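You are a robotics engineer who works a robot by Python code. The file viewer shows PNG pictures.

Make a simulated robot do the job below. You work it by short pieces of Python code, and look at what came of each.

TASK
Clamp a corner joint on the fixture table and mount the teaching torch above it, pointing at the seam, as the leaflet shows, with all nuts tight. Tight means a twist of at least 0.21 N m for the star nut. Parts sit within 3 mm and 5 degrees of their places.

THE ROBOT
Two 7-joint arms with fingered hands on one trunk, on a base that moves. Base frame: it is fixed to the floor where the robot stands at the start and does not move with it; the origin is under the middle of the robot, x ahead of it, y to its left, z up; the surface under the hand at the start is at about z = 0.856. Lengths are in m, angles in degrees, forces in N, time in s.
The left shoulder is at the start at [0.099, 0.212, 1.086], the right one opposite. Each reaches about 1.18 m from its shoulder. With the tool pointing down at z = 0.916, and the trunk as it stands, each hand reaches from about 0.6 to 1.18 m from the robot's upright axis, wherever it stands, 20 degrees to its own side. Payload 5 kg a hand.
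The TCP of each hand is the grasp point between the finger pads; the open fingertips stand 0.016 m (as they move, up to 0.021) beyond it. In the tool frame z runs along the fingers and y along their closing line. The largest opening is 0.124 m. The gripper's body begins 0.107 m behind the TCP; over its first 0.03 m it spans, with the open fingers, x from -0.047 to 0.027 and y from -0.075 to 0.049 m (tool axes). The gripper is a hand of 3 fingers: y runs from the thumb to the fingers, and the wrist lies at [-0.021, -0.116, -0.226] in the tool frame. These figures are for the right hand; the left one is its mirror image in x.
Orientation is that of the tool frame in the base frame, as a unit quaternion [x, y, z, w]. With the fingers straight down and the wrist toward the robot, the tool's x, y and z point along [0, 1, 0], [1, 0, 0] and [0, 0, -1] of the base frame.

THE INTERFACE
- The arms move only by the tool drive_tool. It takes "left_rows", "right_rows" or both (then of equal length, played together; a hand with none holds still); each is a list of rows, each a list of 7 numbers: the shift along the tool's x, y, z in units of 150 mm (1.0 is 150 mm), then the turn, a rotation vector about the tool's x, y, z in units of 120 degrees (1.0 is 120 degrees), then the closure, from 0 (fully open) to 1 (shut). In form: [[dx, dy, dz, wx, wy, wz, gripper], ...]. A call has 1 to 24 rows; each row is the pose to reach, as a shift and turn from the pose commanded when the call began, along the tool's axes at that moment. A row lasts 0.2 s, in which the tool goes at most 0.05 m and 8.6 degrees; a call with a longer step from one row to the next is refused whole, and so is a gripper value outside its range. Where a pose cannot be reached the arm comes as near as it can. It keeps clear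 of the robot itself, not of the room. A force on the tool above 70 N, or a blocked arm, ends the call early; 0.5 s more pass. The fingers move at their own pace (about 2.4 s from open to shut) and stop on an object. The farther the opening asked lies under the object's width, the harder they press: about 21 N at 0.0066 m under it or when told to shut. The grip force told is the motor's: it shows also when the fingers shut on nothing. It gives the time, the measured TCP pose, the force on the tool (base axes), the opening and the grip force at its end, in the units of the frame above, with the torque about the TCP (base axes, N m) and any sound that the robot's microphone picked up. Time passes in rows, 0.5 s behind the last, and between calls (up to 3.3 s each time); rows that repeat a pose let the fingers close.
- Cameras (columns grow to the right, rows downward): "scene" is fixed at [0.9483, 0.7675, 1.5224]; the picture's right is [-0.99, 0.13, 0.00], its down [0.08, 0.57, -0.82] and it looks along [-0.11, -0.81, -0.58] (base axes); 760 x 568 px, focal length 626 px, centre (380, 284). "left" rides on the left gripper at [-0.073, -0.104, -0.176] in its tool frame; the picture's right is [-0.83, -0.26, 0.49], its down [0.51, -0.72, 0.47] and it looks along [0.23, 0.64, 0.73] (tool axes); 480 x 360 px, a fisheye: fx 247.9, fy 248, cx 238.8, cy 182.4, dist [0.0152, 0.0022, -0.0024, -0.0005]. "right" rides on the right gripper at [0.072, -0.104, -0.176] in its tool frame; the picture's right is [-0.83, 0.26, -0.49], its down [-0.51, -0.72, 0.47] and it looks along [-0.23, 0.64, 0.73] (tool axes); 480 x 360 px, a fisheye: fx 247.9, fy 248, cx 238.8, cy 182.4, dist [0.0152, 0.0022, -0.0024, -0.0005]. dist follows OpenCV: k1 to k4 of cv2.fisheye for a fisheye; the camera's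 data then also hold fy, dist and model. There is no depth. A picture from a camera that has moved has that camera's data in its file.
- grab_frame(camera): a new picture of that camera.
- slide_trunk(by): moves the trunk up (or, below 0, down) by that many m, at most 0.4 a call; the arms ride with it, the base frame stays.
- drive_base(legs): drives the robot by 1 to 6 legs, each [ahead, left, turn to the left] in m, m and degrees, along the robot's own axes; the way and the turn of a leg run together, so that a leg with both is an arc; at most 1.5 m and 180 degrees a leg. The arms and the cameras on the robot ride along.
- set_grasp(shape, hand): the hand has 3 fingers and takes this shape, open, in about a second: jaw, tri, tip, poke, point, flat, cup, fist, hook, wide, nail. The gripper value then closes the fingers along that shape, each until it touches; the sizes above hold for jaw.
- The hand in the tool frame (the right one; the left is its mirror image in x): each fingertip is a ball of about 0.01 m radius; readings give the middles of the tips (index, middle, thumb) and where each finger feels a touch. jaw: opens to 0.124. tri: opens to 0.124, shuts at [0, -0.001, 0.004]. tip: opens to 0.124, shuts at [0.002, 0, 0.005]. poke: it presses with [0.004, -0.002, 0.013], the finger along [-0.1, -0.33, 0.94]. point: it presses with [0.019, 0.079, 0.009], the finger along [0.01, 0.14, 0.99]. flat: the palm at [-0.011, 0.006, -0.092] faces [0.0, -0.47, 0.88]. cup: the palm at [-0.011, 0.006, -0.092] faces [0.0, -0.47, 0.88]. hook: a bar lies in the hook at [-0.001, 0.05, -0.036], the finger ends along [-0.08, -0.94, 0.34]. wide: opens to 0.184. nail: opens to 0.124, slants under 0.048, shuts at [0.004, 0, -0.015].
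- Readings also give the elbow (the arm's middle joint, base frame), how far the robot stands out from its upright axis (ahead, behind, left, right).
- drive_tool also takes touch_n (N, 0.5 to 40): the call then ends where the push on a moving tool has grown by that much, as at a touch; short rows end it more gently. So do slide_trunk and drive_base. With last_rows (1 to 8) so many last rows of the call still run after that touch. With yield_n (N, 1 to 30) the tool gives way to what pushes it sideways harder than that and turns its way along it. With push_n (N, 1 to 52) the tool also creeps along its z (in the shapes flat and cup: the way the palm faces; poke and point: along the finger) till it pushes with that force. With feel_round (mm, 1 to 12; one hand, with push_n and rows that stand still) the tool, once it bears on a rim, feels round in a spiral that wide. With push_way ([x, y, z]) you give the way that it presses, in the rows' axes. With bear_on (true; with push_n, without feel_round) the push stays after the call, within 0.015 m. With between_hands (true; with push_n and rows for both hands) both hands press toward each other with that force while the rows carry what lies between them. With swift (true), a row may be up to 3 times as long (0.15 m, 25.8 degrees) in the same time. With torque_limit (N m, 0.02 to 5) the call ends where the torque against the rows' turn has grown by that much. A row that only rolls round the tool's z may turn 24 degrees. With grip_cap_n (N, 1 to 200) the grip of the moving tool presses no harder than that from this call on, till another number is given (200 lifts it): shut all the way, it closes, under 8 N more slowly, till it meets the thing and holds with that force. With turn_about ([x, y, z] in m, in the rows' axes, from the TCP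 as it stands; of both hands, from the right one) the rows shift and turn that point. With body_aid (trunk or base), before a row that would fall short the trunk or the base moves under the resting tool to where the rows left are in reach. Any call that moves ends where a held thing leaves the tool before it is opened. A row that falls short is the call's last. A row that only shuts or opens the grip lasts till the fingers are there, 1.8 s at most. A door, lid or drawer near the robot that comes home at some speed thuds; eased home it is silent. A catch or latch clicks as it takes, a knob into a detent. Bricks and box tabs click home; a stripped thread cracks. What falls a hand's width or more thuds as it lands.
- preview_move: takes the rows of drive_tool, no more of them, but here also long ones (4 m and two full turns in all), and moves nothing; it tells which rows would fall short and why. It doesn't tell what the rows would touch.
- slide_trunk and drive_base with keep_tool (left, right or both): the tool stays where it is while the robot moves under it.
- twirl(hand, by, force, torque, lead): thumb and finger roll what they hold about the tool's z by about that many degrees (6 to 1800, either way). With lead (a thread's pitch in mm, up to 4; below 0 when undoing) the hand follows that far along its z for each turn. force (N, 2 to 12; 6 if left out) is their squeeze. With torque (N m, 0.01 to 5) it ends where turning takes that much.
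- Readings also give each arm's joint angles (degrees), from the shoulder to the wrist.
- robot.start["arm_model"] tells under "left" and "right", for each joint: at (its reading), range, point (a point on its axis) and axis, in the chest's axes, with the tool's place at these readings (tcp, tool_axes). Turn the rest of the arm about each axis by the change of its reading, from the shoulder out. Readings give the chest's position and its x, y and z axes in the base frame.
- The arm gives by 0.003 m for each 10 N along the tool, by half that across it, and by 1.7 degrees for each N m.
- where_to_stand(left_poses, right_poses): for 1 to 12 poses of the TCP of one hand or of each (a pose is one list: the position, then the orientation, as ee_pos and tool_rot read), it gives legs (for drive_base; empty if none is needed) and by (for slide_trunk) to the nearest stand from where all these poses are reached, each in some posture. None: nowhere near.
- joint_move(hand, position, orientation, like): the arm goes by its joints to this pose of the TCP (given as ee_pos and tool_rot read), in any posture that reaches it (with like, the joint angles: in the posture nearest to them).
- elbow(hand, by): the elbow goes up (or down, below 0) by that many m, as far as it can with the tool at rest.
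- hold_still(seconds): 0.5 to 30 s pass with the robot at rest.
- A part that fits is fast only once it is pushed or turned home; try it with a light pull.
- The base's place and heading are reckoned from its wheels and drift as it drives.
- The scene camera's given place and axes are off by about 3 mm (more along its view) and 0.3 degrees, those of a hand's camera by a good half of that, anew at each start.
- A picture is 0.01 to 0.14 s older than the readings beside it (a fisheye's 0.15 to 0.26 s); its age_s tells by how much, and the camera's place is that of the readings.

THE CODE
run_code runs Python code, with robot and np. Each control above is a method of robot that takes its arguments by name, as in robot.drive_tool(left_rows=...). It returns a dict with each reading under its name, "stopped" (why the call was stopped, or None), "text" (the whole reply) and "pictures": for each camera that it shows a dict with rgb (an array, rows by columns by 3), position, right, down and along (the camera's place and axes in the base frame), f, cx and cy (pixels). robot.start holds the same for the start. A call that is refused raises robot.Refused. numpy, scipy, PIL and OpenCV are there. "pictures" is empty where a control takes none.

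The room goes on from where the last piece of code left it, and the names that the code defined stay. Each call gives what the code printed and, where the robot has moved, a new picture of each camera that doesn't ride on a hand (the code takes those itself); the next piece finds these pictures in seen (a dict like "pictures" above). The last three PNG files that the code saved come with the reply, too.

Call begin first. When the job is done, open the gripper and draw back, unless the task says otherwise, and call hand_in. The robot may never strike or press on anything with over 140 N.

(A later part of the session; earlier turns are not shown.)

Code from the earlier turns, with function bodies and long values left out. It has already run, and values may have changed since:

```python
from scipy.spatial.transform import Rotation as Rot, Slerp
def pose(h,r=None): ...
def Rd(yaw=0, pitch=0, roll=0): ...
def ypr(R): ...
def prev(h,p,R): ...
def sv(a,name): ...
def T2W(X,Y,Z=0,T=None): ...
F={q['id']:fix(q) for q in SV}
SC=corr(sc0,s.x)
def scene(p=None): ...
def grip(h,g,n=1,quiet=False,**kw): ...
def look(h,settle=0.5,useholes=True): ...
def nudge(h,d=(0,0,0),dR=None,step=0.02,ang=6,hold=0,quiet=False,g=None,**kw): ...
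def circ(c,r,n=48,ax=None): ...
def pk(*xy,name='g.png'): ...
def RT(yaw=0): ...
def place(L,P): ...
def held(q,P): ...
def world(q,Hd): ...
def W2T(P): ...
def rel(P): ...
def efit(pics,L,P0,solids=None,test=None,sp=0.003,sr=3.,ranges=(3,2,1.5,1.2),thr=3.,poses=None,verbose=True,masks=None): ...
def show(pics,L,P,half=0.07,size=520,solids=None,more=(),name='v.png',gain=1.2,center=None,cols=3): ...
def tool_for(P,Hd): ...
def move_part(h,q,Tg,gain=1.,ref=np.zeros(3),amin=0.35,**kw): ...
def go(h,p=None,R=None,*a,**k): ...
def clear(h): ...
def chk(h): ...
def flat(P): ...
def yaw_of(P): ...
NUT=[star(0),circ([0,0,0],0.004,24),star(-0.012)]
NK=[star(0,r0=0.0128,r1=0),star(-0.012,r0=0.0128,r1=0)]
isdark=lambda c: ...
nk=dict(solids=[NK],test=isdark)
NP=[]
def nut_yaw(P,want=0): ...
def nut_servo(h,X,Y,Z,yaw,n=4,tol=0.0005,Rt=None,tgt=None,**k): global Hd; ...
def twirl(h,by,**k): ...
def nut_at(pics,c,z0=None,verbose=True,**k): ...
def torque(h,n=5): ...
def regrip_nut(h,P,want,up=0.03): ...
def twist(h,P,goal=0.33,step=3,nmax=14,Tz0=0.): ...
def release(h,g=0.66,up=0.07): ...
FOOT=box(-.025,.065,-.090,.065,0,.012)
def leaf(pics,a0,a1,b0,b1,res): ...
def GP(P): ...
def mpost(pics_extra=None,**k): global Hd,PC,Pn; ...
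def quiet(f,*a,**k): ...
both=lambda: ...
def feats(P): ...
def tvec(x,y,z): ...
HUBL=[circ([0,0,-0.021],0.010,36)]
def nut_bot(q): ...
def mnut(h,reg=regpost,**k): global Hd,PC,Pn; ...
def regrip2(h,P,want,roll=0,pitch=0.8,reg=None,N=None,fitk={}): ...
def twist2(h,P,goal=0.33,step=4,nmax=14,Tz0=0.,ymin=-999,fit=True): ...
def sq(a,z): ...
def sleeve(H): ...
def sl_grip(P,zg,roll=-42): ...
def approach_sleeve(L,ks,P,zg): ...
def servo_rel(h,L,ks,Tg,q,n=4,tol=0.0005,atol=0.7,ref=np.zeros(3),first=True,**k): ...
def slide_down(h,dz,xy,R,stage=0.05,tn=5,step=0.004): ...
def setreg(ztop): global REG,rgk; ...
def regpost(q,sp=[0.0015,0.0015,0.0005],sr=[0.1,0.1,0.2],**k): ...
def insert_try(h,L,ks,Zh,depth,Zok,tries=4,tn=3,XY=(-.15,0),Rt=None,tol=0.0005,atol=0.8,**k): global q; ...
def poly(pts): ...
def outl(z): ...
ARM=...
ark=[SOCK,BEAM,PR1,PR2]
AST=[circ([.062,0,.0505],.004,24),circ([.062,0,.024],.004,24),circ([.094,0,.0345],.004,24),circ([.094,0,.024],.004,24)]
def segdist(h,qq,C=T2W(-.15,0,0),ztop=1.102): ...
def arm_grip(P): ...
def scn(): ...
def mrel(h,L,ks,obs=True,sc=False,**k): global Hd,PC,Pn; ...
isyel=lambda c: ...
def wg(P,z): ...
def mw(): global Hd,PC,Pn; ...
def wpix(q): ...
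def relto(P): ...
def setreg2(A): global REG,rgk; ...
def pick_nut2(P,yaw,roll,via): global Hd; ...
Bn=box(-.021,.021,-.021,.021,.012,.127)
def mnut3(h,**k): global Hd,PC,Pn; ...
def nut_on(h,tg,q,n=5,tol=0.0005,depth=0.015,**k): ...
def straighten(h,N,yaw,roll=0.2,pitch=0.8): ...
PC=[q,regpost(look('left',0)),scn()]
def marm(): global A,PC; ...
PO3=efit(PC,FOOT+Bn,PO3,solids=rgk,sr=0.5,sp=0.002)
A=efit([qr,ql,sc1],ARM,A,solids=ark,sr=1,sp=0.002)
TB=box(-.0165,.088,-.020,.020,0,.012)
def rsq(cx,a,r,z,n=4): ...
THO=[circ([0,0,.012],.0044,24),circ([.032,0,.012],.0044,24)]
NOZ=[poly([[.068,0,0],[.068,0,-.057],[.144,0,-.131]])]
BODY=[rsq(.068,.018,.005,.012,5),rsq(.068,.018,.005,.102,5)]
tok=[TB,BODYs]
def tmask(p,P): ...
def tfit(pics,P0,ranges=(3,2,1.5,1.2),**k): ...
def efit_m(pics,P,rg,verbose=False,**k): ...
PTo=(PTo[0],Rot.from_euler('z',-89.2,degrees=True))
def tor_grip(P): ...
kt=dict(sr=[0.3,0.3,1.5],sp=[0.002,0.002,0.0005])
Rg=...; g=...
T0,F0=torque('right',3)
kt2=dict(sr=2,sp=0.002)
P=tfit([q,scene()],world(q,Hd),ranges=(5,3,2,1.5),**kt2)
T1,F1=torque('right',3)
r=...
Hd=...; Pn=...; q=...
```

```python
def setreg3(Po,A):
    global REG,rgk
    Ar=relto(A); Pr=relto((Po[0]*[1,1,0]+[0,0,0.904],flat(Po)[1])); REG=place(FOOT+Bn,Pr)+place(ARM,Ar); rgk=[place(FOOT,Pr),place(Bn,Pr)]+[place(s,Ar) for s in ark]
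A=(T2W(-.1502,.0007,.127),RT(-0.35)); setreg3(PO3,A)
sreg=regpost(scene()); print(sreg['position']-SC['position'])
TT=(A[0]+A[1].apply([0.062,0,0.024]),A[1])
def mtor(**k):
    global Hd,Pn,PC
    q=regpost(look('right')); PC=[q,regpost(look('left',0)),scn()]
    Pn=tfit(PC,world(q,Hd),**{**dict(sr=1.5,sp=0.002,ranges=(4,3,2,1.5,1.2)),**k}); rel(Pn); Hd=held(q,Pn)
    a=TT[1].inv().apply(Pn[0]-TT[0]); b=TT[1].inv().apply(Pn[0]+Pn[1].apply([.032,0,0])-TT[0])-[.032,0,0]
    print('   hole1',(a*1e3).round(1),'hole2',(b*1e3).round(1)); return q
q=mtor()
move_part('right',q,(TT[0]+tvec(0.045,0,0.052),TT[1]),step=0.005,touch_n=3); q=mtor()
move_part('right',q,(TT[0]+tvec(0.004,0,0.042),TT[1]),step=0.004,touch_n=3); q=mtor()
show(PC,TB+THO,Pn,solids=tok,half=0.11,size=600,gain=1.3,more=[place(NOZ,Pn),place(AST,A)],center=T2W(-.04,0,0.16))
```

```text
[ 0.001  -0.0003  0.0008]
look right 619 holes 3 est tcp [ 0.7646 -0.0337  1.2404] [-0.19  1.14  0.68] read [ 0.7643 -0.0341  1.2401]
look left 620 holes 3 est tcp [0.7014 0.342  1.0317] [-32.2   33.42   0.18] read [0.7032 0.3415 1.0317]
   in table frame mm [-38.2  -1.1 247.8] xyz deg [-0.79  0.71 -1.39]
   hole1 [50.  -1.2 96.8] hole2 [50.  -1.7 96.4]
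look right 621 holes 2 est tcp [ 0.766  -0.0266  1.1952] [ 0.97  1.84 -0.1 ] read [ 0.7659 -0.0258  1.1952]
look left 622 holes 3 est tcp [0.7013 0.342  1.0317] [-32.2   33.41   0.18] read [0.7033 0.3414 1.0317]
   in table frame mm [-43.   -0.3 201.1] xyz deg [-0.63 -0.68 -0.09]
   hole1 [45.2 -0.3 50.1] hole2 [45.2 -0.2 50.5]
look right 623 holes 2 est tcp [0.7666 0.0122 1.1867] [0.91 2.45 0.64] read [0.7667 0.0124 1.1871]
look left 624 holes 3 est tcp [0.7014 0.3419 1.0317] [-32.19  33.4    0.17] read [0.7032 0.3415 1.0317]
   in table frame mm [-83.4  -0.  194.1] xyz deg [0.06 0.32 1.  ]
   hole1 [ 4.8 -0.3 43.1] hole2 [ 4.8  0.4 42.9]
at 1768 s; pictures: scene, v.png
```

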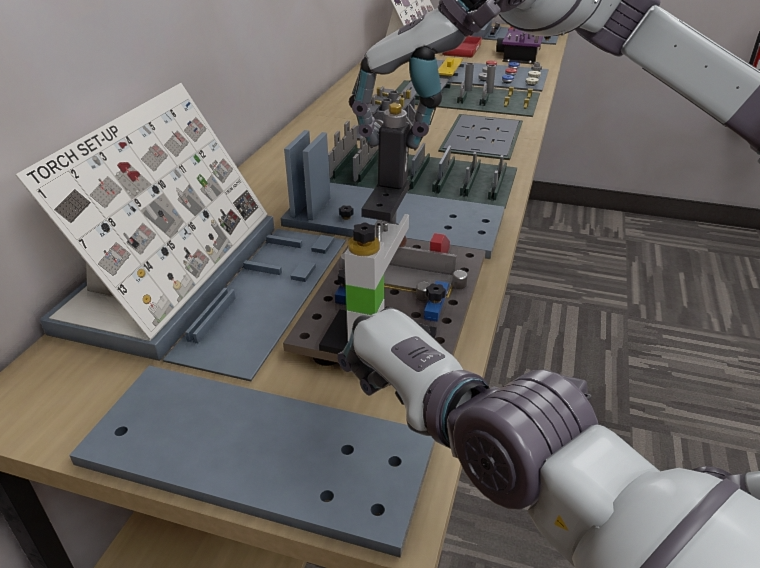

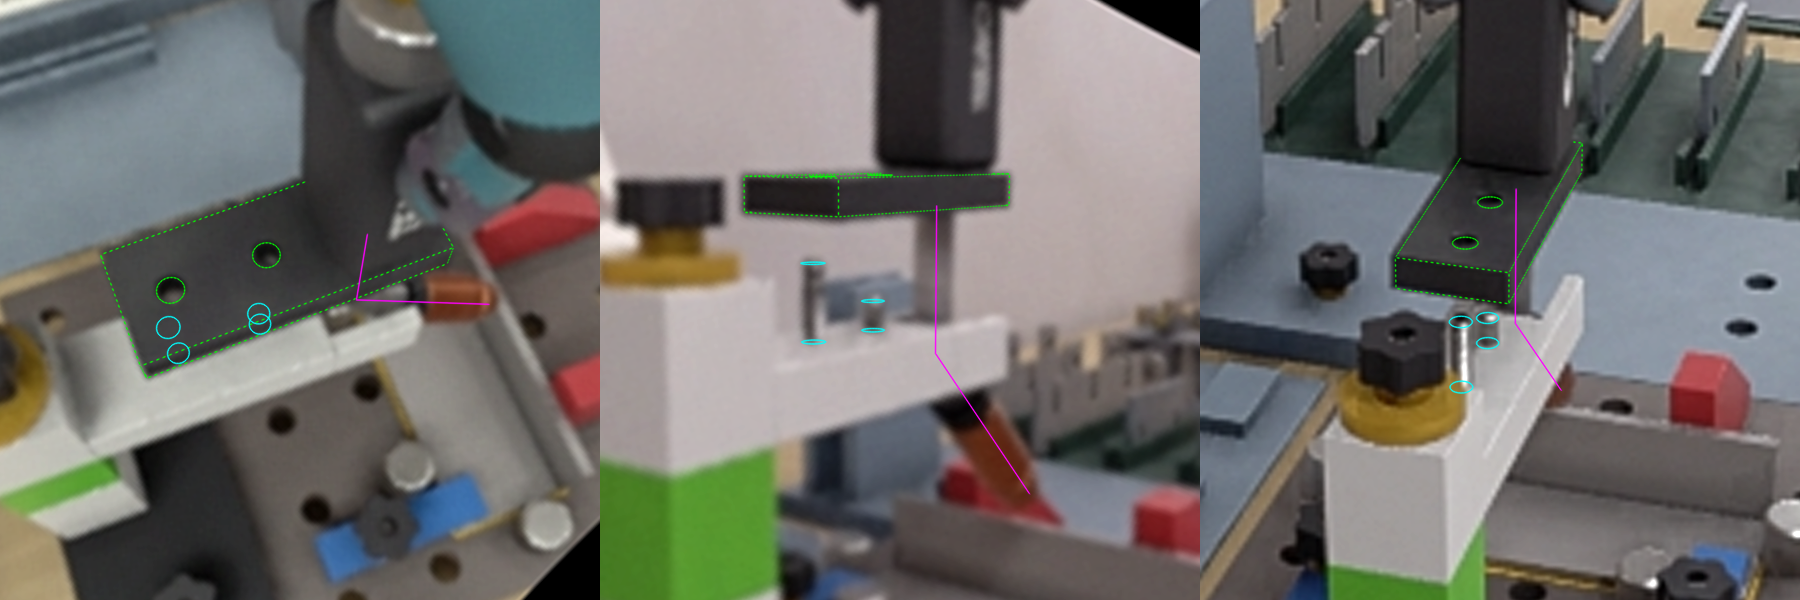

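```python
def servo_tor(dz,n=5,tol=0.0005,atol=0.9):
    global q
    Tg=(TT[0]+[0,0,dz],TT[1]); ref=np.array([0.008,0,0])
    for i in range(n+1):
        P=world(q,Hd); e=Tg[0]+Tg[1].apply(ref)-P[0]-P[1].apply(ref); a=np.degrees((Tg[1]*P[1].inv()).magnitude())
        if (np.abs(e[:2]).max()<tol and abs(e[2])<0.0012 and a<atol) or i==n: return e,a
        move_part('right',q,Tg,ref=ref,step=0.003,touch_n=3,amin=0.6); q=quiet(mtor)
        print('   hole1',(TT[1].inv().apply(Pn[0]-TT[0])*1e3).round(1),(TT[1].inv()*Pn[1]).as_euler('xyz',degrees=True).round(2))
for t in range(3):
    e,a=servo_tor(0.0282); print('servo',e,a)
    if np.abs(e[:2]).max()>0.0009: continue
    r=nudge('right',[0,0,-0.008],step=0.0008,touch_n=2.8); q=mtor(); print(torque('right',2)[1]-F0)
    if Pn[0][2]-TT[0][2]<0.0235: break
show(PC,TB+THO,Pn,solids=tok,half=0.08,size=600,gain=1.3,more=[place(NOZ,Pn),place(AST,A)],center=T2W(-.05,0,0.17))
```

```text
hole1 [ 0.3  0.4 27.5] [ 1.18 -0.3  -0.39]
   hole1 [ 0.4 -0.5 28.2] [-0.84  0.07  0.56]
   hole1 [-1.2  3.3 29.3] [ 0.06  0.07 -2.58]
   hole1 [-2.2  0.6 29.2] [-0.11  1.59  0.53]
   hole1 [-1.9 -1.  28.7] [0.33 0.39 0.74]
servo [ 0.0009 -0.0019 -0.0005] 0.9006148024161197
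   hole1 [-1.7 -1.5 28.7] [-0.6   1.32  0.89]
   hole1 [ 1.  -1.5 26.8] [ 0.12 -0.9   0.23]
   hole1 [ 1.   0.5 27.3] [ 0.5  -1.15 -0.05]
   hole1 [ 1.1 -0.1 28. ] [-0.13 -0.44  0.04]
   hole1 [ 0.5 -0.4 26.8] [-0.3  -0.7   0.17]
servo [0.0004 0.0005 0.0013] 0.7814359208744132
right t 1783.3 p [0.7656 0.0172 1.1654] ypr [ 0.1  1.8 -1. ] F [-0.6  0.5 -5.9] T [-0.   -0.01 -0.02] w 0.0317 gf 20.1 elb [ 0.5  -0.41  1.28] q [147.8, 28.2, -84.1, 99.7, 75.4, -91.3, 69.9]  
    ['right_touch: [[0.0131, 0.0178, 0.0057], [-0.0121, 0.0185, 0.0048], [-0.0001, -0.019, 0.0026]]']
look right 645 holes 0 est tcp [0.7661 0.0171 1.1654] [ 0.1   1.83 -0.97] read [0.7657 0.0171 1.1655]
look left 646 holes 2 est tcp [0.7022 0.3421 1.0318] [-32.14  33.45   0.16] read [0.7025 0.3425 1.0319]
   in table frame mm [-87.3   0.2 171.2] xyz deg [-0.19 -0.44 -0.3 ]
   hole1 [ 0.9 -0.1 20.2] hole2 [ 0.9 -0.1 20.4]
[ 0.2862  0.7737 -4.3167]
at 1785 s; pictures: scene, v.png
```

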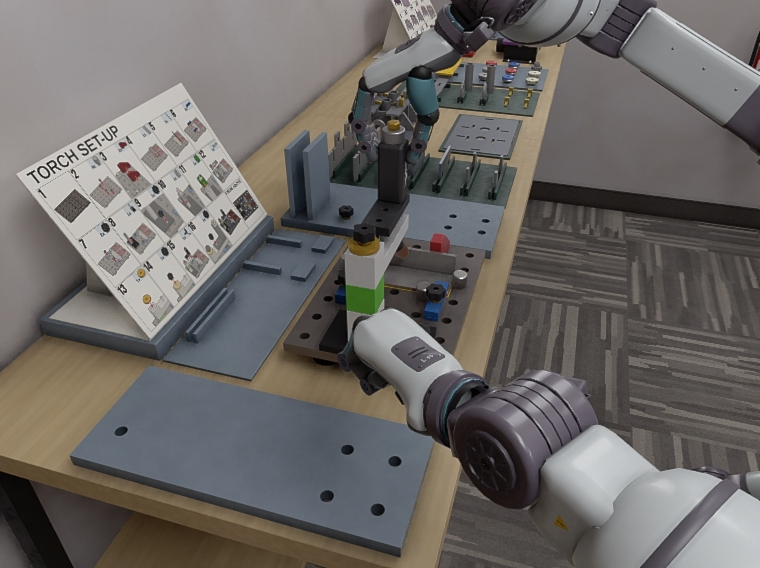

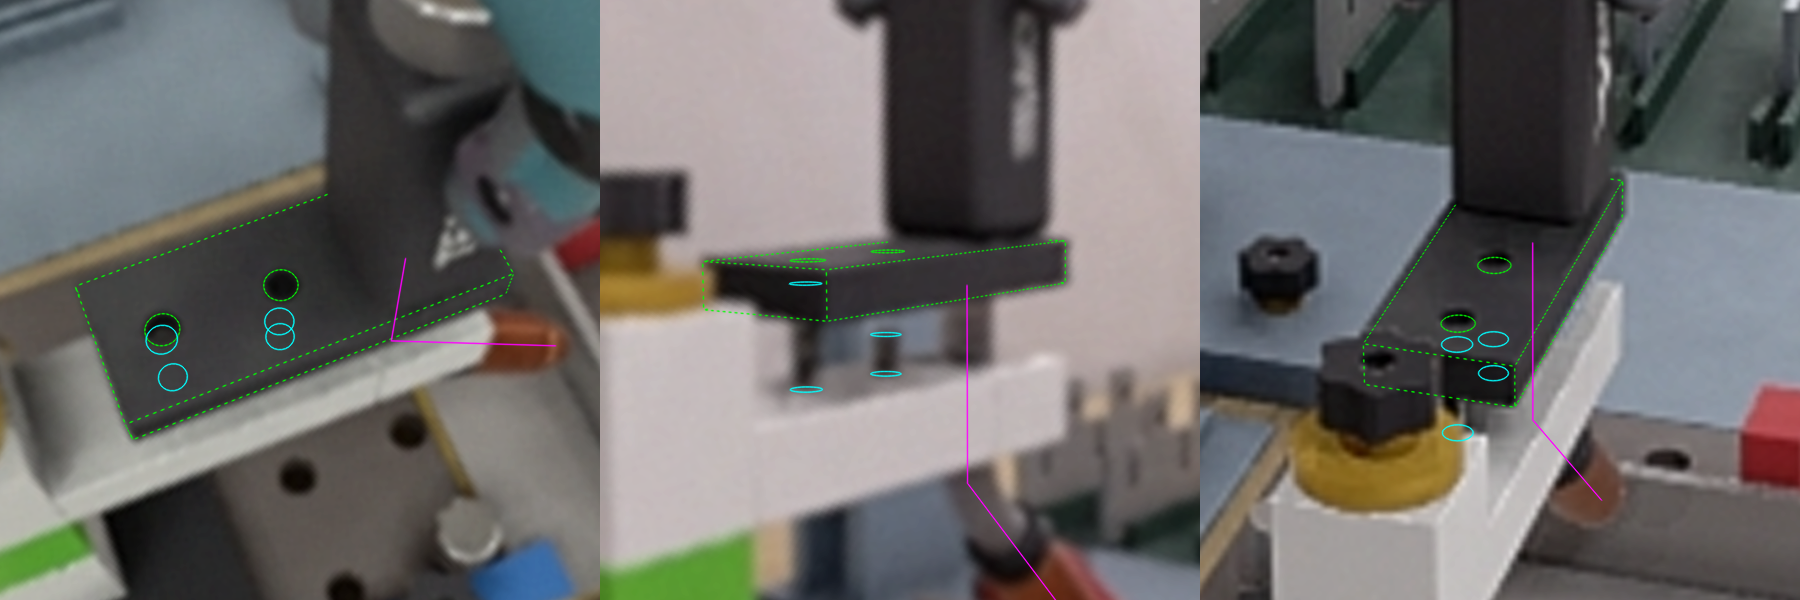

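```python
Rk=pose('right')[1]; xy=pose('right')[0][:2]+[0,0.0004]
for i in range(6):
    Z=Pn[0][2]-TT[0][2]
    if Z<0.001: break
    dz=min(0.007,Z+0.002); p=pose('right')[0]
    r=go('right',[xy[0],xy[1],p[2]-dz],Rk,step=0.001,touch_n=3.5,quiet=True)
    q=mtor(); Fm=torque('right',2)[1]-F0; print('   F',Fm.round(1))
    if r['stopped'] and Fm[2]>-3.3: break
show(PC,TB+THO,Pn,solids=tok,half=0.11,size=600,gain=1.3,more=[place(NOZ,Pn),place(AST,A)],center=T2W(-.03,0,0.13))
```

```text
look right 647 holes 2 est tcp [0.7662 0.0178 1.1585] [ 0.07  1.83 -1.02] read [0.7663 0.0189 1.1593]
look left 648 holes 2 est tcp [0.7022 0.3421 1.0318] [-32.14  33.45   0.16] read [0.7025 0.3425 1.0319]
   in table frame mm [-87.4  -0.1 164.2] xyz deg [-0.41 -0.45 -0.36]
   hole1 [ 0.8 -0.4 13.2] hole2 [ 0.8 -0.4 13.4]
   F [ 0.1  0.7 -5.3]
look right 649 holes 3 est tcp [0.7658 0.0162 1.1524] [ 0.02  1.82 -0.93] read [0.7654 0.0151 1.1518]
look left 650 holes 2 est tcp [0.7021 0.3422 1.0318] [-32.14  33.45   0.16] read [0.7024 0.3426 1.0319]
   in table frame mm [-87.6  -0.7 158.5] xyz deg [-0.81  0.05 -0.33]
   hole1 [ 0.6 -1.1  7.5] hole2 [ 0.6 -1.1  7.5]
   F [ 0.3  0.8 -5.3]
right t 1794.2 p [0.7644 0.0188 1.1453] ypr [-0.   1.8 -1. ] F [ 0.4 -1.5 -4.4] T [-0.03 -0.   -0.03] w 0.0318 gf 19.6 elb [ 0.5  -0.41  1.27] q [146.4, 28.4, -84.3, 101.0, 74.0, -91.0, 71.1] STOP: stopped in row 8 (right hand): the force on the tool changed by as much as was asked; the commanded pose now lies on the row's line, as far along as the tool got
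    ['right_touch: [[0.012, 0.0202, 0.0054], [-0.0128, 0.0182, 0.0059], [0.0004, -0.0184, 0.0021]]']
look right 651 holes 2 est tcp [0.765  0.0191 1.1454] [ 0.03  1.8  -1.01] read [0.7644 0.0188 1.1453]
look left 652 holes 2 est tcp [0.7021 0.3419 1.0319] [-32.15  33.45   0.17] read [0.7024 0.3422 1.032 ]
   in table frame mm [-88.5  -0.6 151.9] xyz deg [-0.29 -0.75 -0.07]
   hole1 [-0.3 -1.   0.9] hole2 [-0.3 -0.8  1.3]
   F [ 1.  -1.5 -4. ]
at 1796 s; pictures: scene, v.png
```

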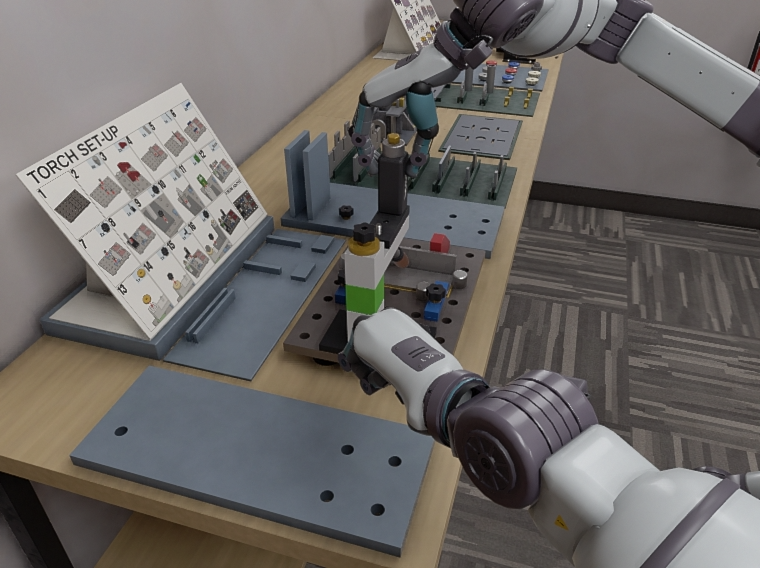

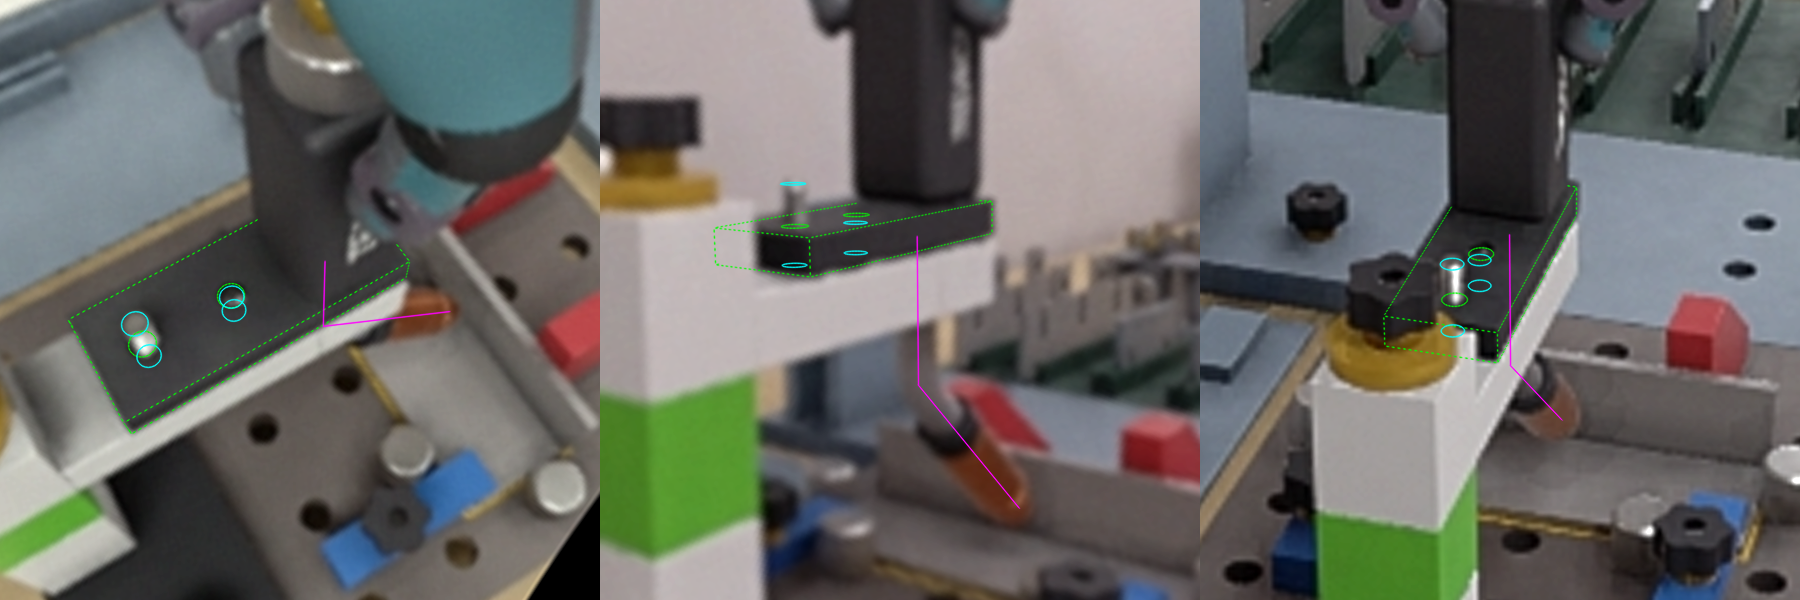

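```python
r=nudge('right',[0.0008,-0.001,-0.003],step=0.0006,touch_n=5); q=mtor(); Fm=torque('right',2)[1]-F0; print('   F',Fm.round(1))
if Pn[0][2]-TT[0][2]<0.0015:
    grip('right',0.69,2,quiet=True); grip('right',0.5,3,quiet=True); nudge('right',[0,0,0.085],step=0.008,touch_n=4,quiet=True)
    qr=look('right'); ql=look('left',0); sc1=scene(); PC=[qr,ql,sc1]
    TO2=tfit(PC,TT,sr=1.5,sp=0.002); rel(TO2)
    A2=efit(PC,ARM,A,solids=ark+[place(s,(A[1].inv().apply(TO2[0]-A[0]),A[1].inv()*TO2[1])) for s in tok],sr=1,sp=0.002); rel(A2)
    show(PC,TB+THO,TO2,solids=tok,half=0.14,size=600,gain=1.3,more=[place(NOZ,TO2),place(AST,A)],center=T2W(-.03,0,0.15))
```

```text
right t 1797.0 p [0.7662 0.0165 1.1444] ypr [-0.   1.8 -1. ] F [ 0.3 -2.5 -0.9] T [ 0.04  0.04 -0.06] w 0.0318 gf 20.0 elb [ 0.5  -0.41  1.27] q [146.2, 28.6, -84.3, 101.2, 73.9, -90.9, 71.1]  
    ['right_touch: [[0.0122, 0.0199, 0.0048], [-0.0127, 0.0202, 0.006], [0.0001, -0.0176, 0.0024]]']
look right 653 holes 1 est tcp [0.7658 0.0167 1.1441] [-0.    1.77 -1.02] read [0.7662 0.0165 1.1445]
look left 654 holes 1 est tcp [0.7016 0.3409 1.0319] [-32.15  33.45   0.18] read [0.7015 0.3404 1.0319]
   in table frame mm [-88.6  -0.8 151.5] xyz deg [-0.69  0.22 -0.11]
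   hole1 [-0.4 -1.1  0.5] hole2 [-0.4 -0.9  0.4]
   F [ 1.  -2.8 -1.2]
look right 655 holes 2 est tcp [0.7652 0.0172 1.2276] [ 0.09  1.81 -1.03] read [0.7647 0.0162 1.2278]
look left 656 holes 1 est tcp [0.7014 0.3413 1.0319] [-32.15  33.46   0.17] read [0.7014 0.3408 1.0319]
   in table frame mm [-88.5  -1.1 151.9] xyz deg [-0.68  0.26  0.07]
efit n [523, 557, 560] shift mm [-0.3  0.4  0.2] rot [-0.   1.3 -0.2] sd [0.05 0.09 0.09] [0.08 0.14 0.05]
   in table frame mm [-150.5    0.2  127.1] xyz deg [-1.28 -0.04 -0.53]
at 1806 s; pictures: scene, v.png
```

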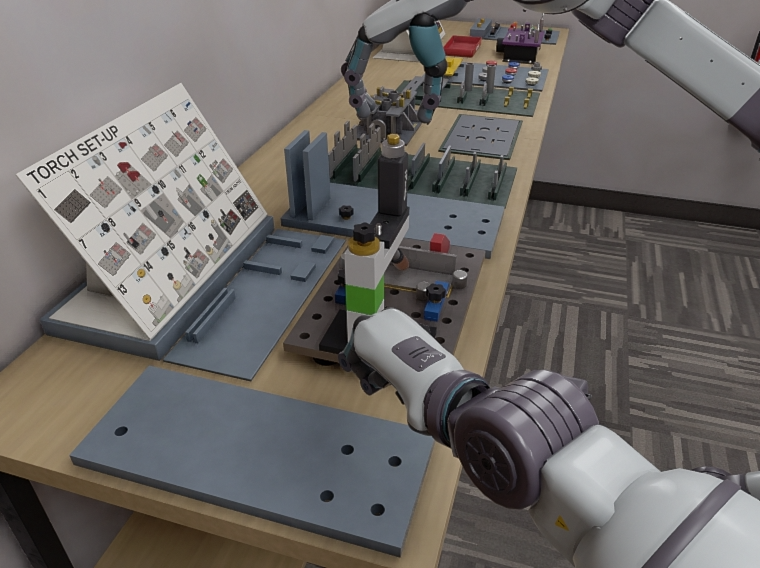

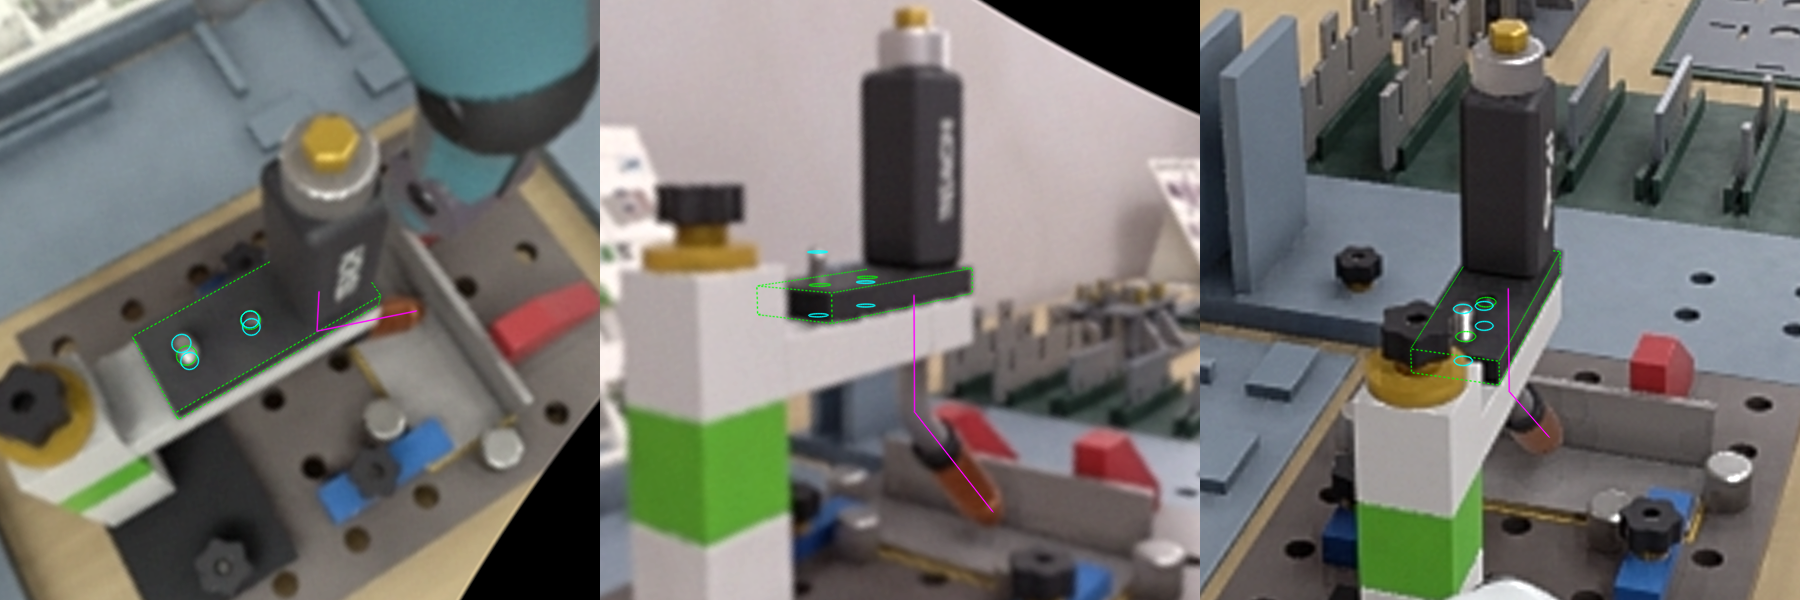

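```python
go('right',[0.78,-0.20,1.24],Rd(10,0.5),step=0.03,quiet=True)
go('right',[0.85,-0.30,1.10],Rd(60,0.5,-4),step=0.03,quiet=True)
print(prev('right',[0.9556,-0.28,0.8915],Rd(104.6,0.8,-8))['text'].split('\n')[0][:300])
P,q=pick_nut2(NP[0],nut_yaw(NP[0],104),-8,[0.90,-0.30,1.0])
```

```text
every row is in reach
right t 1818.7 p [ 0.9514 -0.2793  0.9438] ypr [105.    0.7  -7.8] F [0.3 0.1 0.3] T [-0.02  0.02  0.  ] w 0.043 gf 0.0 elb [ 0.53 -0.41  1.11] q [123.7, 28.3, -71.1, 35.9, 113.0, -96.6, -95.8]  
    right elbow [ 0.53 -0.41  1.11] wrist [ 0.97 -0.4   1.17] lowest over bench 1.043
look right 657 holes 1 est tcp [ 0.9507 -0.2794  0.9447] [104.85   0.57  -7.86] read [ 0.9512 -0.2798  0.9442]
  e [ 0.0052  0.0002 -0.0332] valley yaw 104.8599860480951
look right 658 holes 1 est tcp [ 0.9579 -0.278   0.9124] [104.39   0.64  -7.85] read [ 0.9584 -0.2783  0.9122]
  e [-0.0015 -0.0002 -0.0209] valley yaw 105.00383550126838
look right 659 holes 1 est tcp [ 0.9574 -0.2779  0.8908] [104.42   1.2   -8.37] read [ 0.9576 -0.2774  0.8911]
  e [ 0.     -0.0002  0.0007] valley yaw 106.0856577786424
look right 660 holes 1 est tcp [ 0.9574 -0.2781  0.8909] [104.42   1.2   -8.37] read [ 0.9576 -0.2775  0.8912]
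err [-0.0001 -0.0002  0.0006]
nut top in tool [ 0.0008 -0.0012  0.0018]
at 1825 s; pictures: scene, v.png
```

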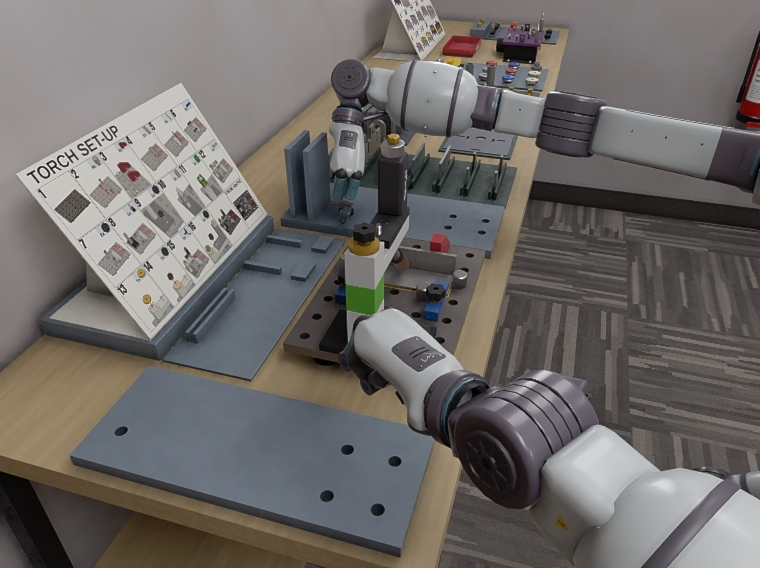

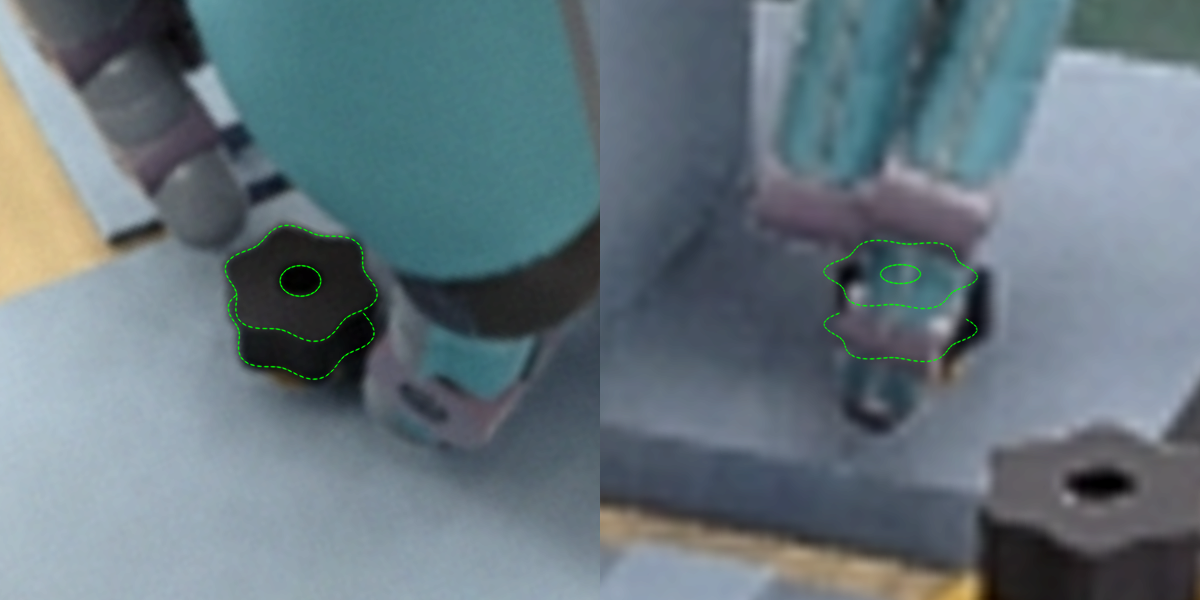

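```python
r=grip('right',1.0,4,grip_cap_n=10)
q=look('right'); P=efit([q],NUT,P,sr=[1,1,5],sp=[0.002,0.002,0.0005],**nk); Hd=held(q,P); print('nut top in tool',Hd[0])
nudge('right',[0,0,0.015],step=0.003,quiet=True); nudge('right',[-0.06,0,0.09],step=0.015,quiet=True); chk('right')
go('right',[0.80,-0.28,1.15],Rd(50,1.0,-8.3),step=0.03,quiet=True)
go('right',[0.77,-0.18,1.245],Rd(0,1.0,-8.3),step=0.03,quiet=True)
S4=A2[0]+A2[1].apply([0.062,0,0.0505]); S4T=W2T(S4); print('stud top',S4T)
go('right',[S4[0],S4[1]+0.005,1.245],Rd(0,1.0,-8.3),step=0.03,quiet=True); chk('right')
r=go('right',[S4[0],S4[1],S4[2]+0.042],Rd(0,1.0,-8.3),step=0.008,touch_n=3); clear('right')
Ar=relto((A2[0],flat(A2)[1])); Tr=relto((TO2[0]-[0,0,0.0006],flat(TO2)[1])); Pr=relto((PO3[0]*[1,1,0]+[0,0,0.904],flat(PO3)[1]))
REG=place(FOOT+Bn,Pr)+place(ARM,Ar)+place(TB,Tr); rgk=[place(FOOT,Pr),place(Bn,Pr)]+[place(s,Ar) for s in ark]+[place(s,Tr) for s in tok]
sreg=regpost(scene()); print(sreg['position']-SC['position'])
q=mnut3('right'); print(Hd[0])
ST4=[circ(S4,0.004,24),circ(S4-[0,0,0.0145],0.004,24)]
show(PC,NUT+HUBL,Pn,solids=[NK],half=0.05,size=600,gain=1.6,more=[ST4],center=S4+[0,0,0.015])
```

```text
right t 1827.3 p [ 0.9575 -0.2775  0.8912] ypr [104.4   1.2  -8.4] F [ 0.6  0.6 -0.5] T [ 0.02 -0.   -0.04] w 0.0268 gf 9.4 elb [ 0.53 -0.41  1.08] q [119.7, 27.9, -69.7, 35.2, 111.6, -93.7, -98.2]  
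   tips [[0.0024, 0.0232, 0.005], [-0.0118, -0.0057, -0.0686], [0.0, -0.0247, 0.0033]] ['right_touch: [[0.0042, 0.0168, 0.0049], -, [0.0012, -0.0157, 0.0028]]']
look right 661 holes 1 est tcp [ 0.9574 -0.278   0.8909] [104.42   1.2   -8.37] read [ 0.9575 -0.2775  0.8912]
efit n [118] shift mm [-1.1  1.4  0.3] rot [-0.1 -0.3  0.8] sd [0.21 0.39 0.46] [0.67 0.68 1.14]
nut top in tool [0.0015 0.0004 0.0014]
   w 0.0283 [[0.0038, 0.0156, 0.0058], None, [0.0029, -0.0153, 0.0024]]
stud top [-0.0886  0.0007  0.1777]
   w 0.0278 [[0.0042, 0.0159, 0.0035], None, [0.0029, -0.0168, 0.0029]]
right t 1845.0 p [0.7646 0.0856 1.1217] ypr [-0.1  0.9 -8.4] F [-0.5  0.4  0.1] T [ 0.01 -0.    0.02] w 0.0278 gf 4.7 elb [ 0.53 -0.32  1.27] q [144.5, 17.9, -85.4, 95.3, 70.7, -96.9, 71.6]  
    ['right_touch: [[0.0039, 0.0169, 0.0048], -, [0.0025, -0.0158, 0.0027]]']
    right elbow [ 0.54 -0.32  1.27] wrist [0.65 0.1  1.35] lowest over bench 1.209
[ 0.0014 -0.     -0.0013]
look right 662 holes 2 est tcp [0.7657 0.0864 1.1211] [-0.07  0.93 -8.31] read [0.7645 0.0857 1.1216]
look left 663 holes 2 est tcp [0.7018 0.3421 1.0314] [-32.15  33.49   0.23] read [0.7022 0.3423 1.0308]
efit n [113, 131, 138] shift mm [-1.2  1.7  1.4] rot [ 0.  -0.4 -0.3] sd [0.13 0.13 0.11] [0.54 0.51 0.88]
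   in table frame mm [-93.4  -2.  215.4] xyz deg [ 0.49 -0.44  1.07]
[ 0.0029 -0.0009 -0.0003]
at 1846 s; pictures: scene, v.png
```

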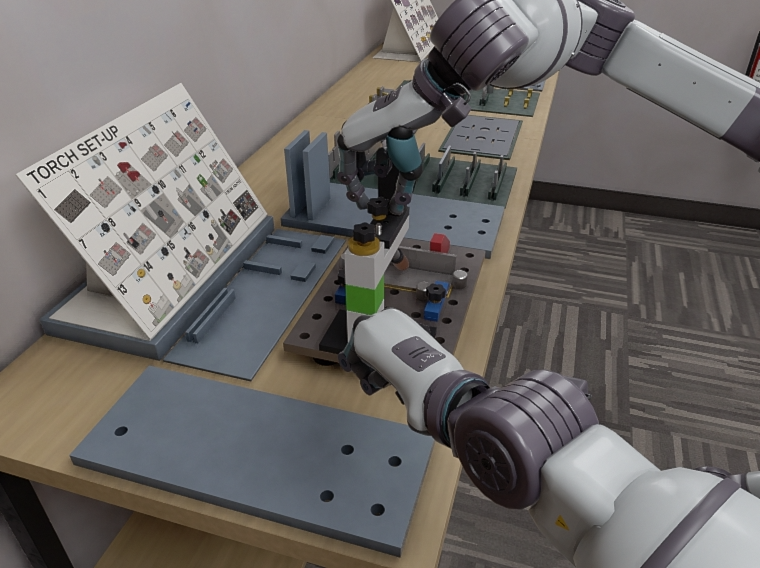

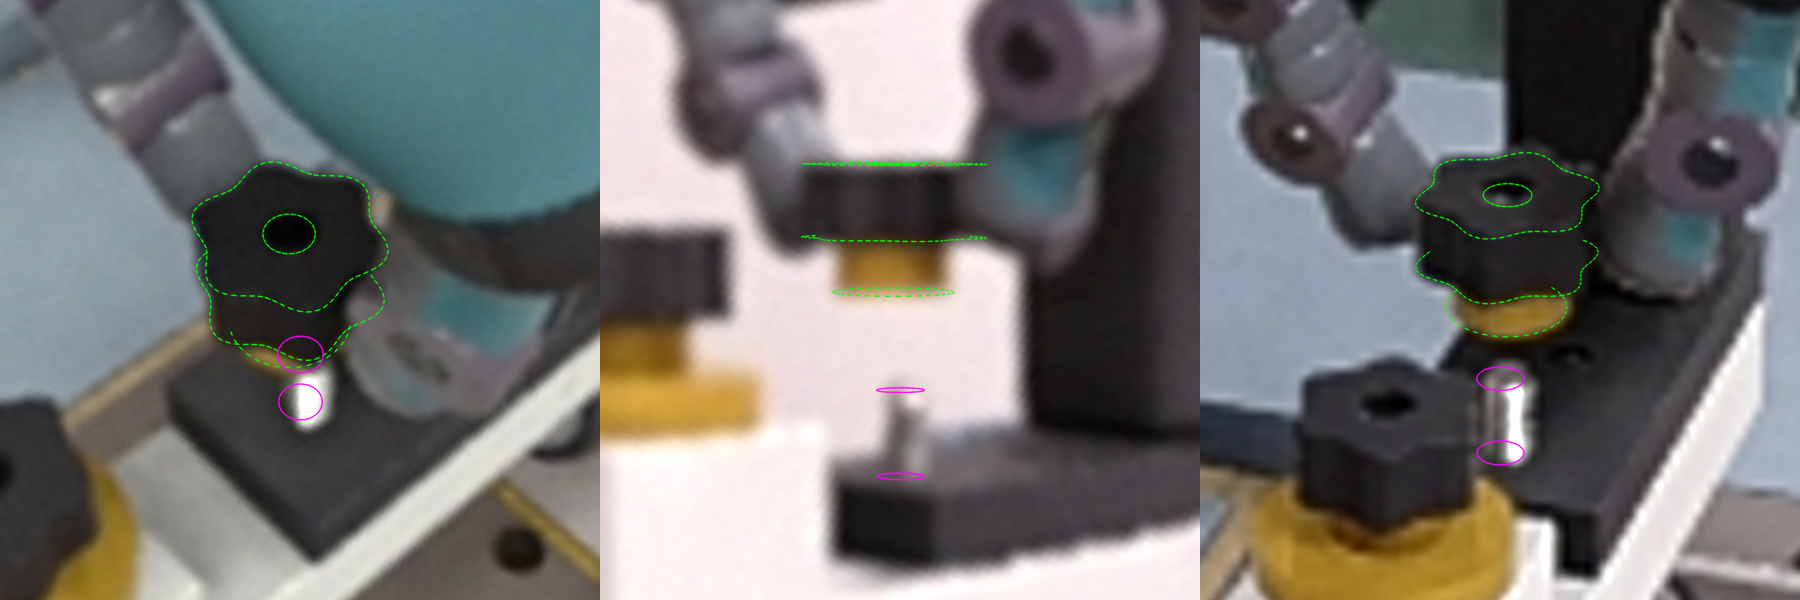

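```python
c=pk((308,405),(905,474),(1506,452),name='v.png'); cT=W2T(c); print(cT)
S4T=np.array([cT[0],cT[1],0.1775]); S4=T2W(*S4T); ST4=[circ(S4,0.004,24),circ(S4-[0,0,0.0145],0.004,24)]
for t in range(3):
    q=nut_on('right',S4T+[0,0,0.0013],q,depth=0.014,sr=[1,1,3])
    if nut_bot(q)[2]<0.173: break
show(PC,NUT+HUBL,Pn,solids=[NK],half=0.04,size=600,gain=1.6,more=[ST4],center=S4)
```

```text
[0.7652 0.0851 1.0674] miss mm [0.5, 0.3, 0.2]
[-0.0884 -0.0005  0.1634]
   err [  4.9   1.3 -15.6]
look right 664 holes 2 est tcp [0.7668 0.0817 1.1057] [-0.13  0.84 -8.29] read [0.7668 0.0816 1.1059]
look left 665 holes 1 est tcp [0.7018 0.3421 1.0314] [-32.15  33.49   0.23] read [0.7022 0.3423 1.0308]
efit n [109, 128, 138] shift mm [-0.1 -0.1  0.2] rot [1.1 0.4 1. ] sd [0.14 0.15 0.13] [0.51 0.5  0.99]
   in table frame mm [-88.7  -1.  199.8] xyz deg [0.09 0.79 2.05]
   err [ 0.6  0.4 -0. ]
look right 666 holes 1 est tcp [0.7674 0.0818 1.1063] [-0.09  0.9  -8.31] read [0.7666 0.0815 1.1065]
look left 667 holes 2 est tcp [0.7018 0.3421 1.0314] [-32.15  33.49   0.23] read [0.7022 0.3423 1.0308]
efit n [108, 130, 130] shift mm [-0.2  0.2  0.3] rot [ 0.1  0.3 -0.2] sd [0.13 0.15 0.13] [0.52 0.5  1.  ]
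   in table frame mm [-88.7  -1.  200.9] xyz deg [-0.18  0.9   1.89]
   err [ 0.7  0.6 -1.1]
look right 668 holes 1 est tcp [0.7673 0.0812 1.1058] [-0.05  0.94 -8.25] read [0.7667 0.0807 1.1067]
look left 669 holes 1 est tcp [0.7018 0.3421 1.0314] [-32.15  33.49   0.23] read [0.7022 0.3423 1.0308]
efit n [110, 130, 139] shift mm [ 0.3 -0.4 -0.5] rot [-0.1 -0.1  0.2] sd [0.13 0.15 0.13] [0.51 0.51 0.97]
   in table frame mm [-87.6  -0.7 199.7] xyz deg [-0.04  0.76  2.06]
   err [-0.5  0.2  0.1]
right t 1853.7 p [0.7675 0.0799 1.0942] ypr [-0.1  0.9 -8.3] F [ 0.7 -1.   0.8] T [ 0.   -0.01  0.  ] w 0.0269 gf 6.2 elb [ 0.54 -0.33  1.26] q [143.5, 18.9, -86.6, 97.1, 69.6, -95.7, 72.7] STOP: stopped in row 18 (right hand): the force on the tool changed by as much as was asked; the commanded pose now lies on the row's line, as far along as the tool got
    ['right_touch: [[0.0036, 0.0154, 0.0047], -, [0.0027, -0.0157, 0.0027]]']
look right 670 holes 2 est tcp [0.7675 0.0798 1.0947] [-0.07  0.91 -8.33] read [0.7675 0.0798 1.0943]
look left 671 holes 2 est tcp [0.7018 0.3419 1.0315] [-32.15  33.49   0.24] read [0.7022 0.3421 1.0309]
efit n [119, 123, 122] shift mm [-0.4  0.8  0.6] rot [-1.   0.3 -1.4] sd [0.16 0.16 0.17] [0.56 0.55 1.08]
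   in table frame mm [-87.5  -0.5 189.4] xyz deg [-0.39 -0.18  0.65]
nut bottom [-0.0874 -0.0007  0.1684]
(array([ 0.0097, -0.0451, -0.04  ]), array([ 0.347 , -1.7116,  0.9   ]))
at 1855 s; pictures: scene, v.png
```

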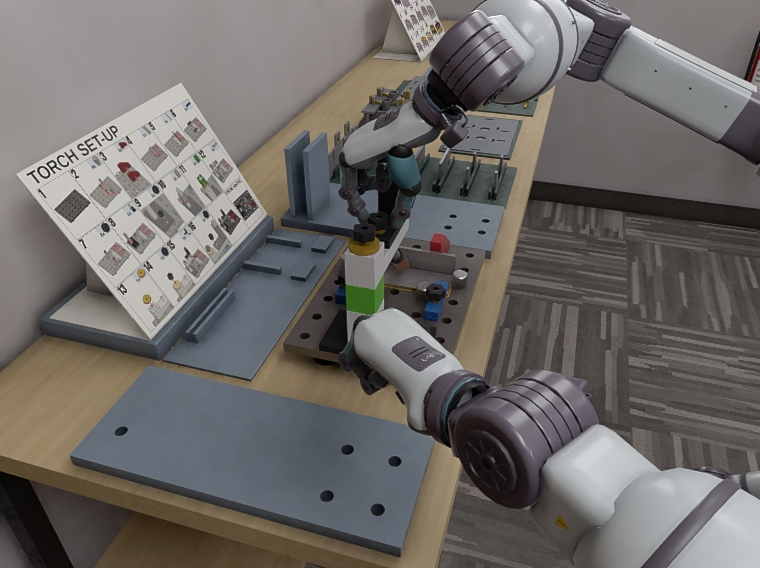

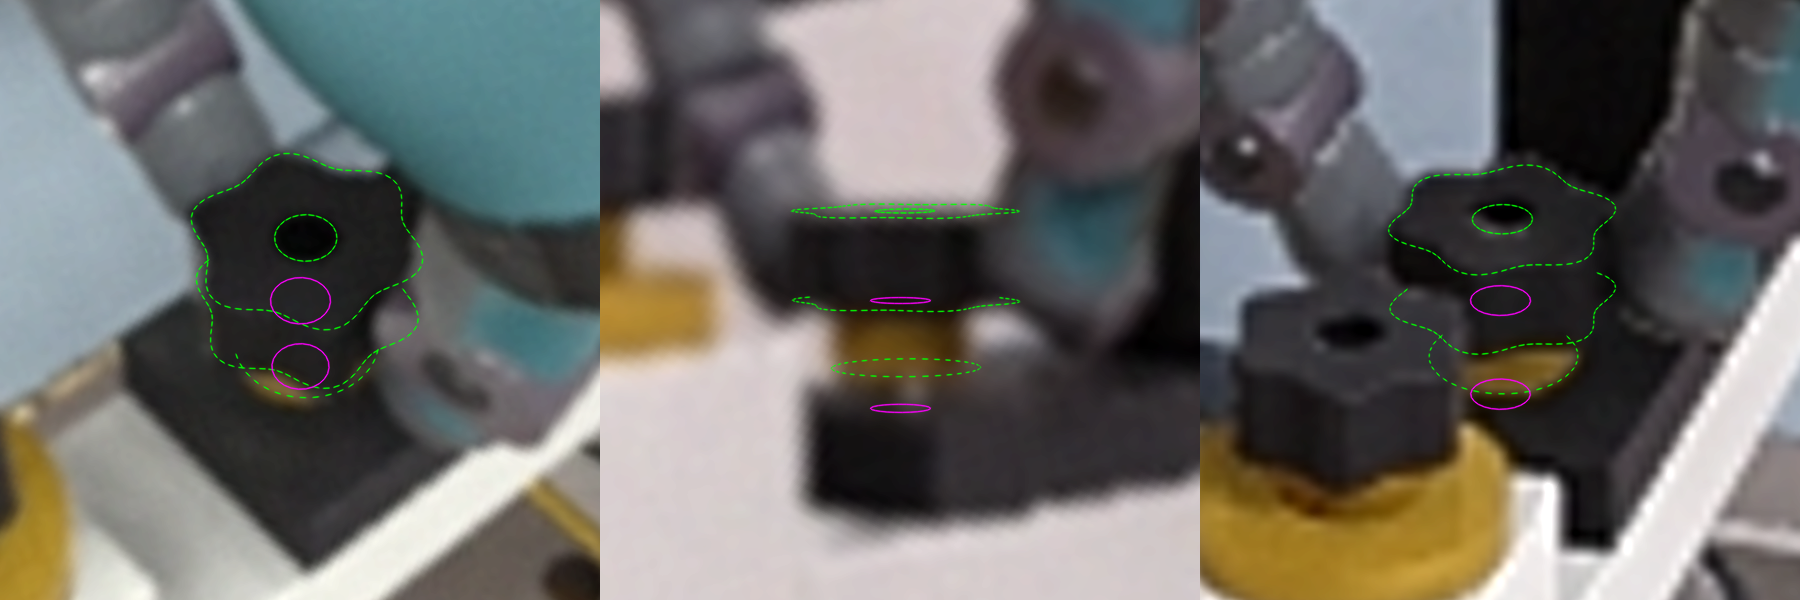

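```python
q=straighten('right',T2W(S4T[0],S4T[1],0.1885),0,roll=-3)
r=twirl('right',1500,lead=1.25,torque=0.08)
q=regpost(look('right')); PC=[q,regpost(look('left',0)),scn()]
P=nut_at(PC,T2W(S4T[0],S4T[1],0.1845))
show(PC,NUT+HUBL,P,solids=[NK],half=0.04,size=600,gain=1.8,center=S4)
PCu=[F[q['id']],F[PC[1]['id']],scene()]
TO3=tfit(PCu,TO2,sr=1,sp=0.002); rel(TO3)
```

```text
look right 672 holes 2 est tcp [0.7674 0.0801 1.0945] [-0.06  0.89 -8.33] read [0.7674 0.0802 1.0941]
  e [-0.0002  0.0032  0.0011] 5.463160122222605
look right 673 holes 2 est tcp [0.7666 0.0842 1.0958] [ 0.24  0.45 -2.57] read [0.7661 0.0837 1.096 ]
  e [ 0.0001 -0.0006 -0.0001] 0.3988121102019346
right t 1901.1 p [0.7682 0.0844 1.0935] ypr [ 0.2  0.5 -2.6] F [ 0.6 -0.7  0.3] T [-0.03 -0.    0.  ] w 0.0341 gf 0.0 elb [ 0.53 -0.35  1.24] q [141.6, 21.0, -84.3, 98.4, 69.9, -92.7, 74.5] STOP: the twist at the wrist rose to the torque asked for
    ['fingers rolled: 799.0', 'strokes: 20', 'stopped: the twist at the wrist rose to the torque asked for'] [[0.0006, 0.0281, 0.0068], [-0.0117, -0.004, -0.0607], [0.0, -0.0291, 0.0044]]
look right 674 holes 1 est tcp [0.7678 0.0843 1.0934] [ 0.21  0.49 -2.62] read [0.7682 0.0844 1.0935]
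look left 675 holes 1 est tcp [0.7018 0.3421 1.0314] [-32.15  33.49   0.23] read [0.7022 0.3423 1.0308]
   in table frame mm [-87.9  -0.8 185.8] xyz deg [ -0.16   0.06 129.27]
   in table frame mm [-87.9  -0.4 150.9] xyz deg [ 0.26 -0.44 -0.78]
at 1902 s; pictures: scene, v.png
```

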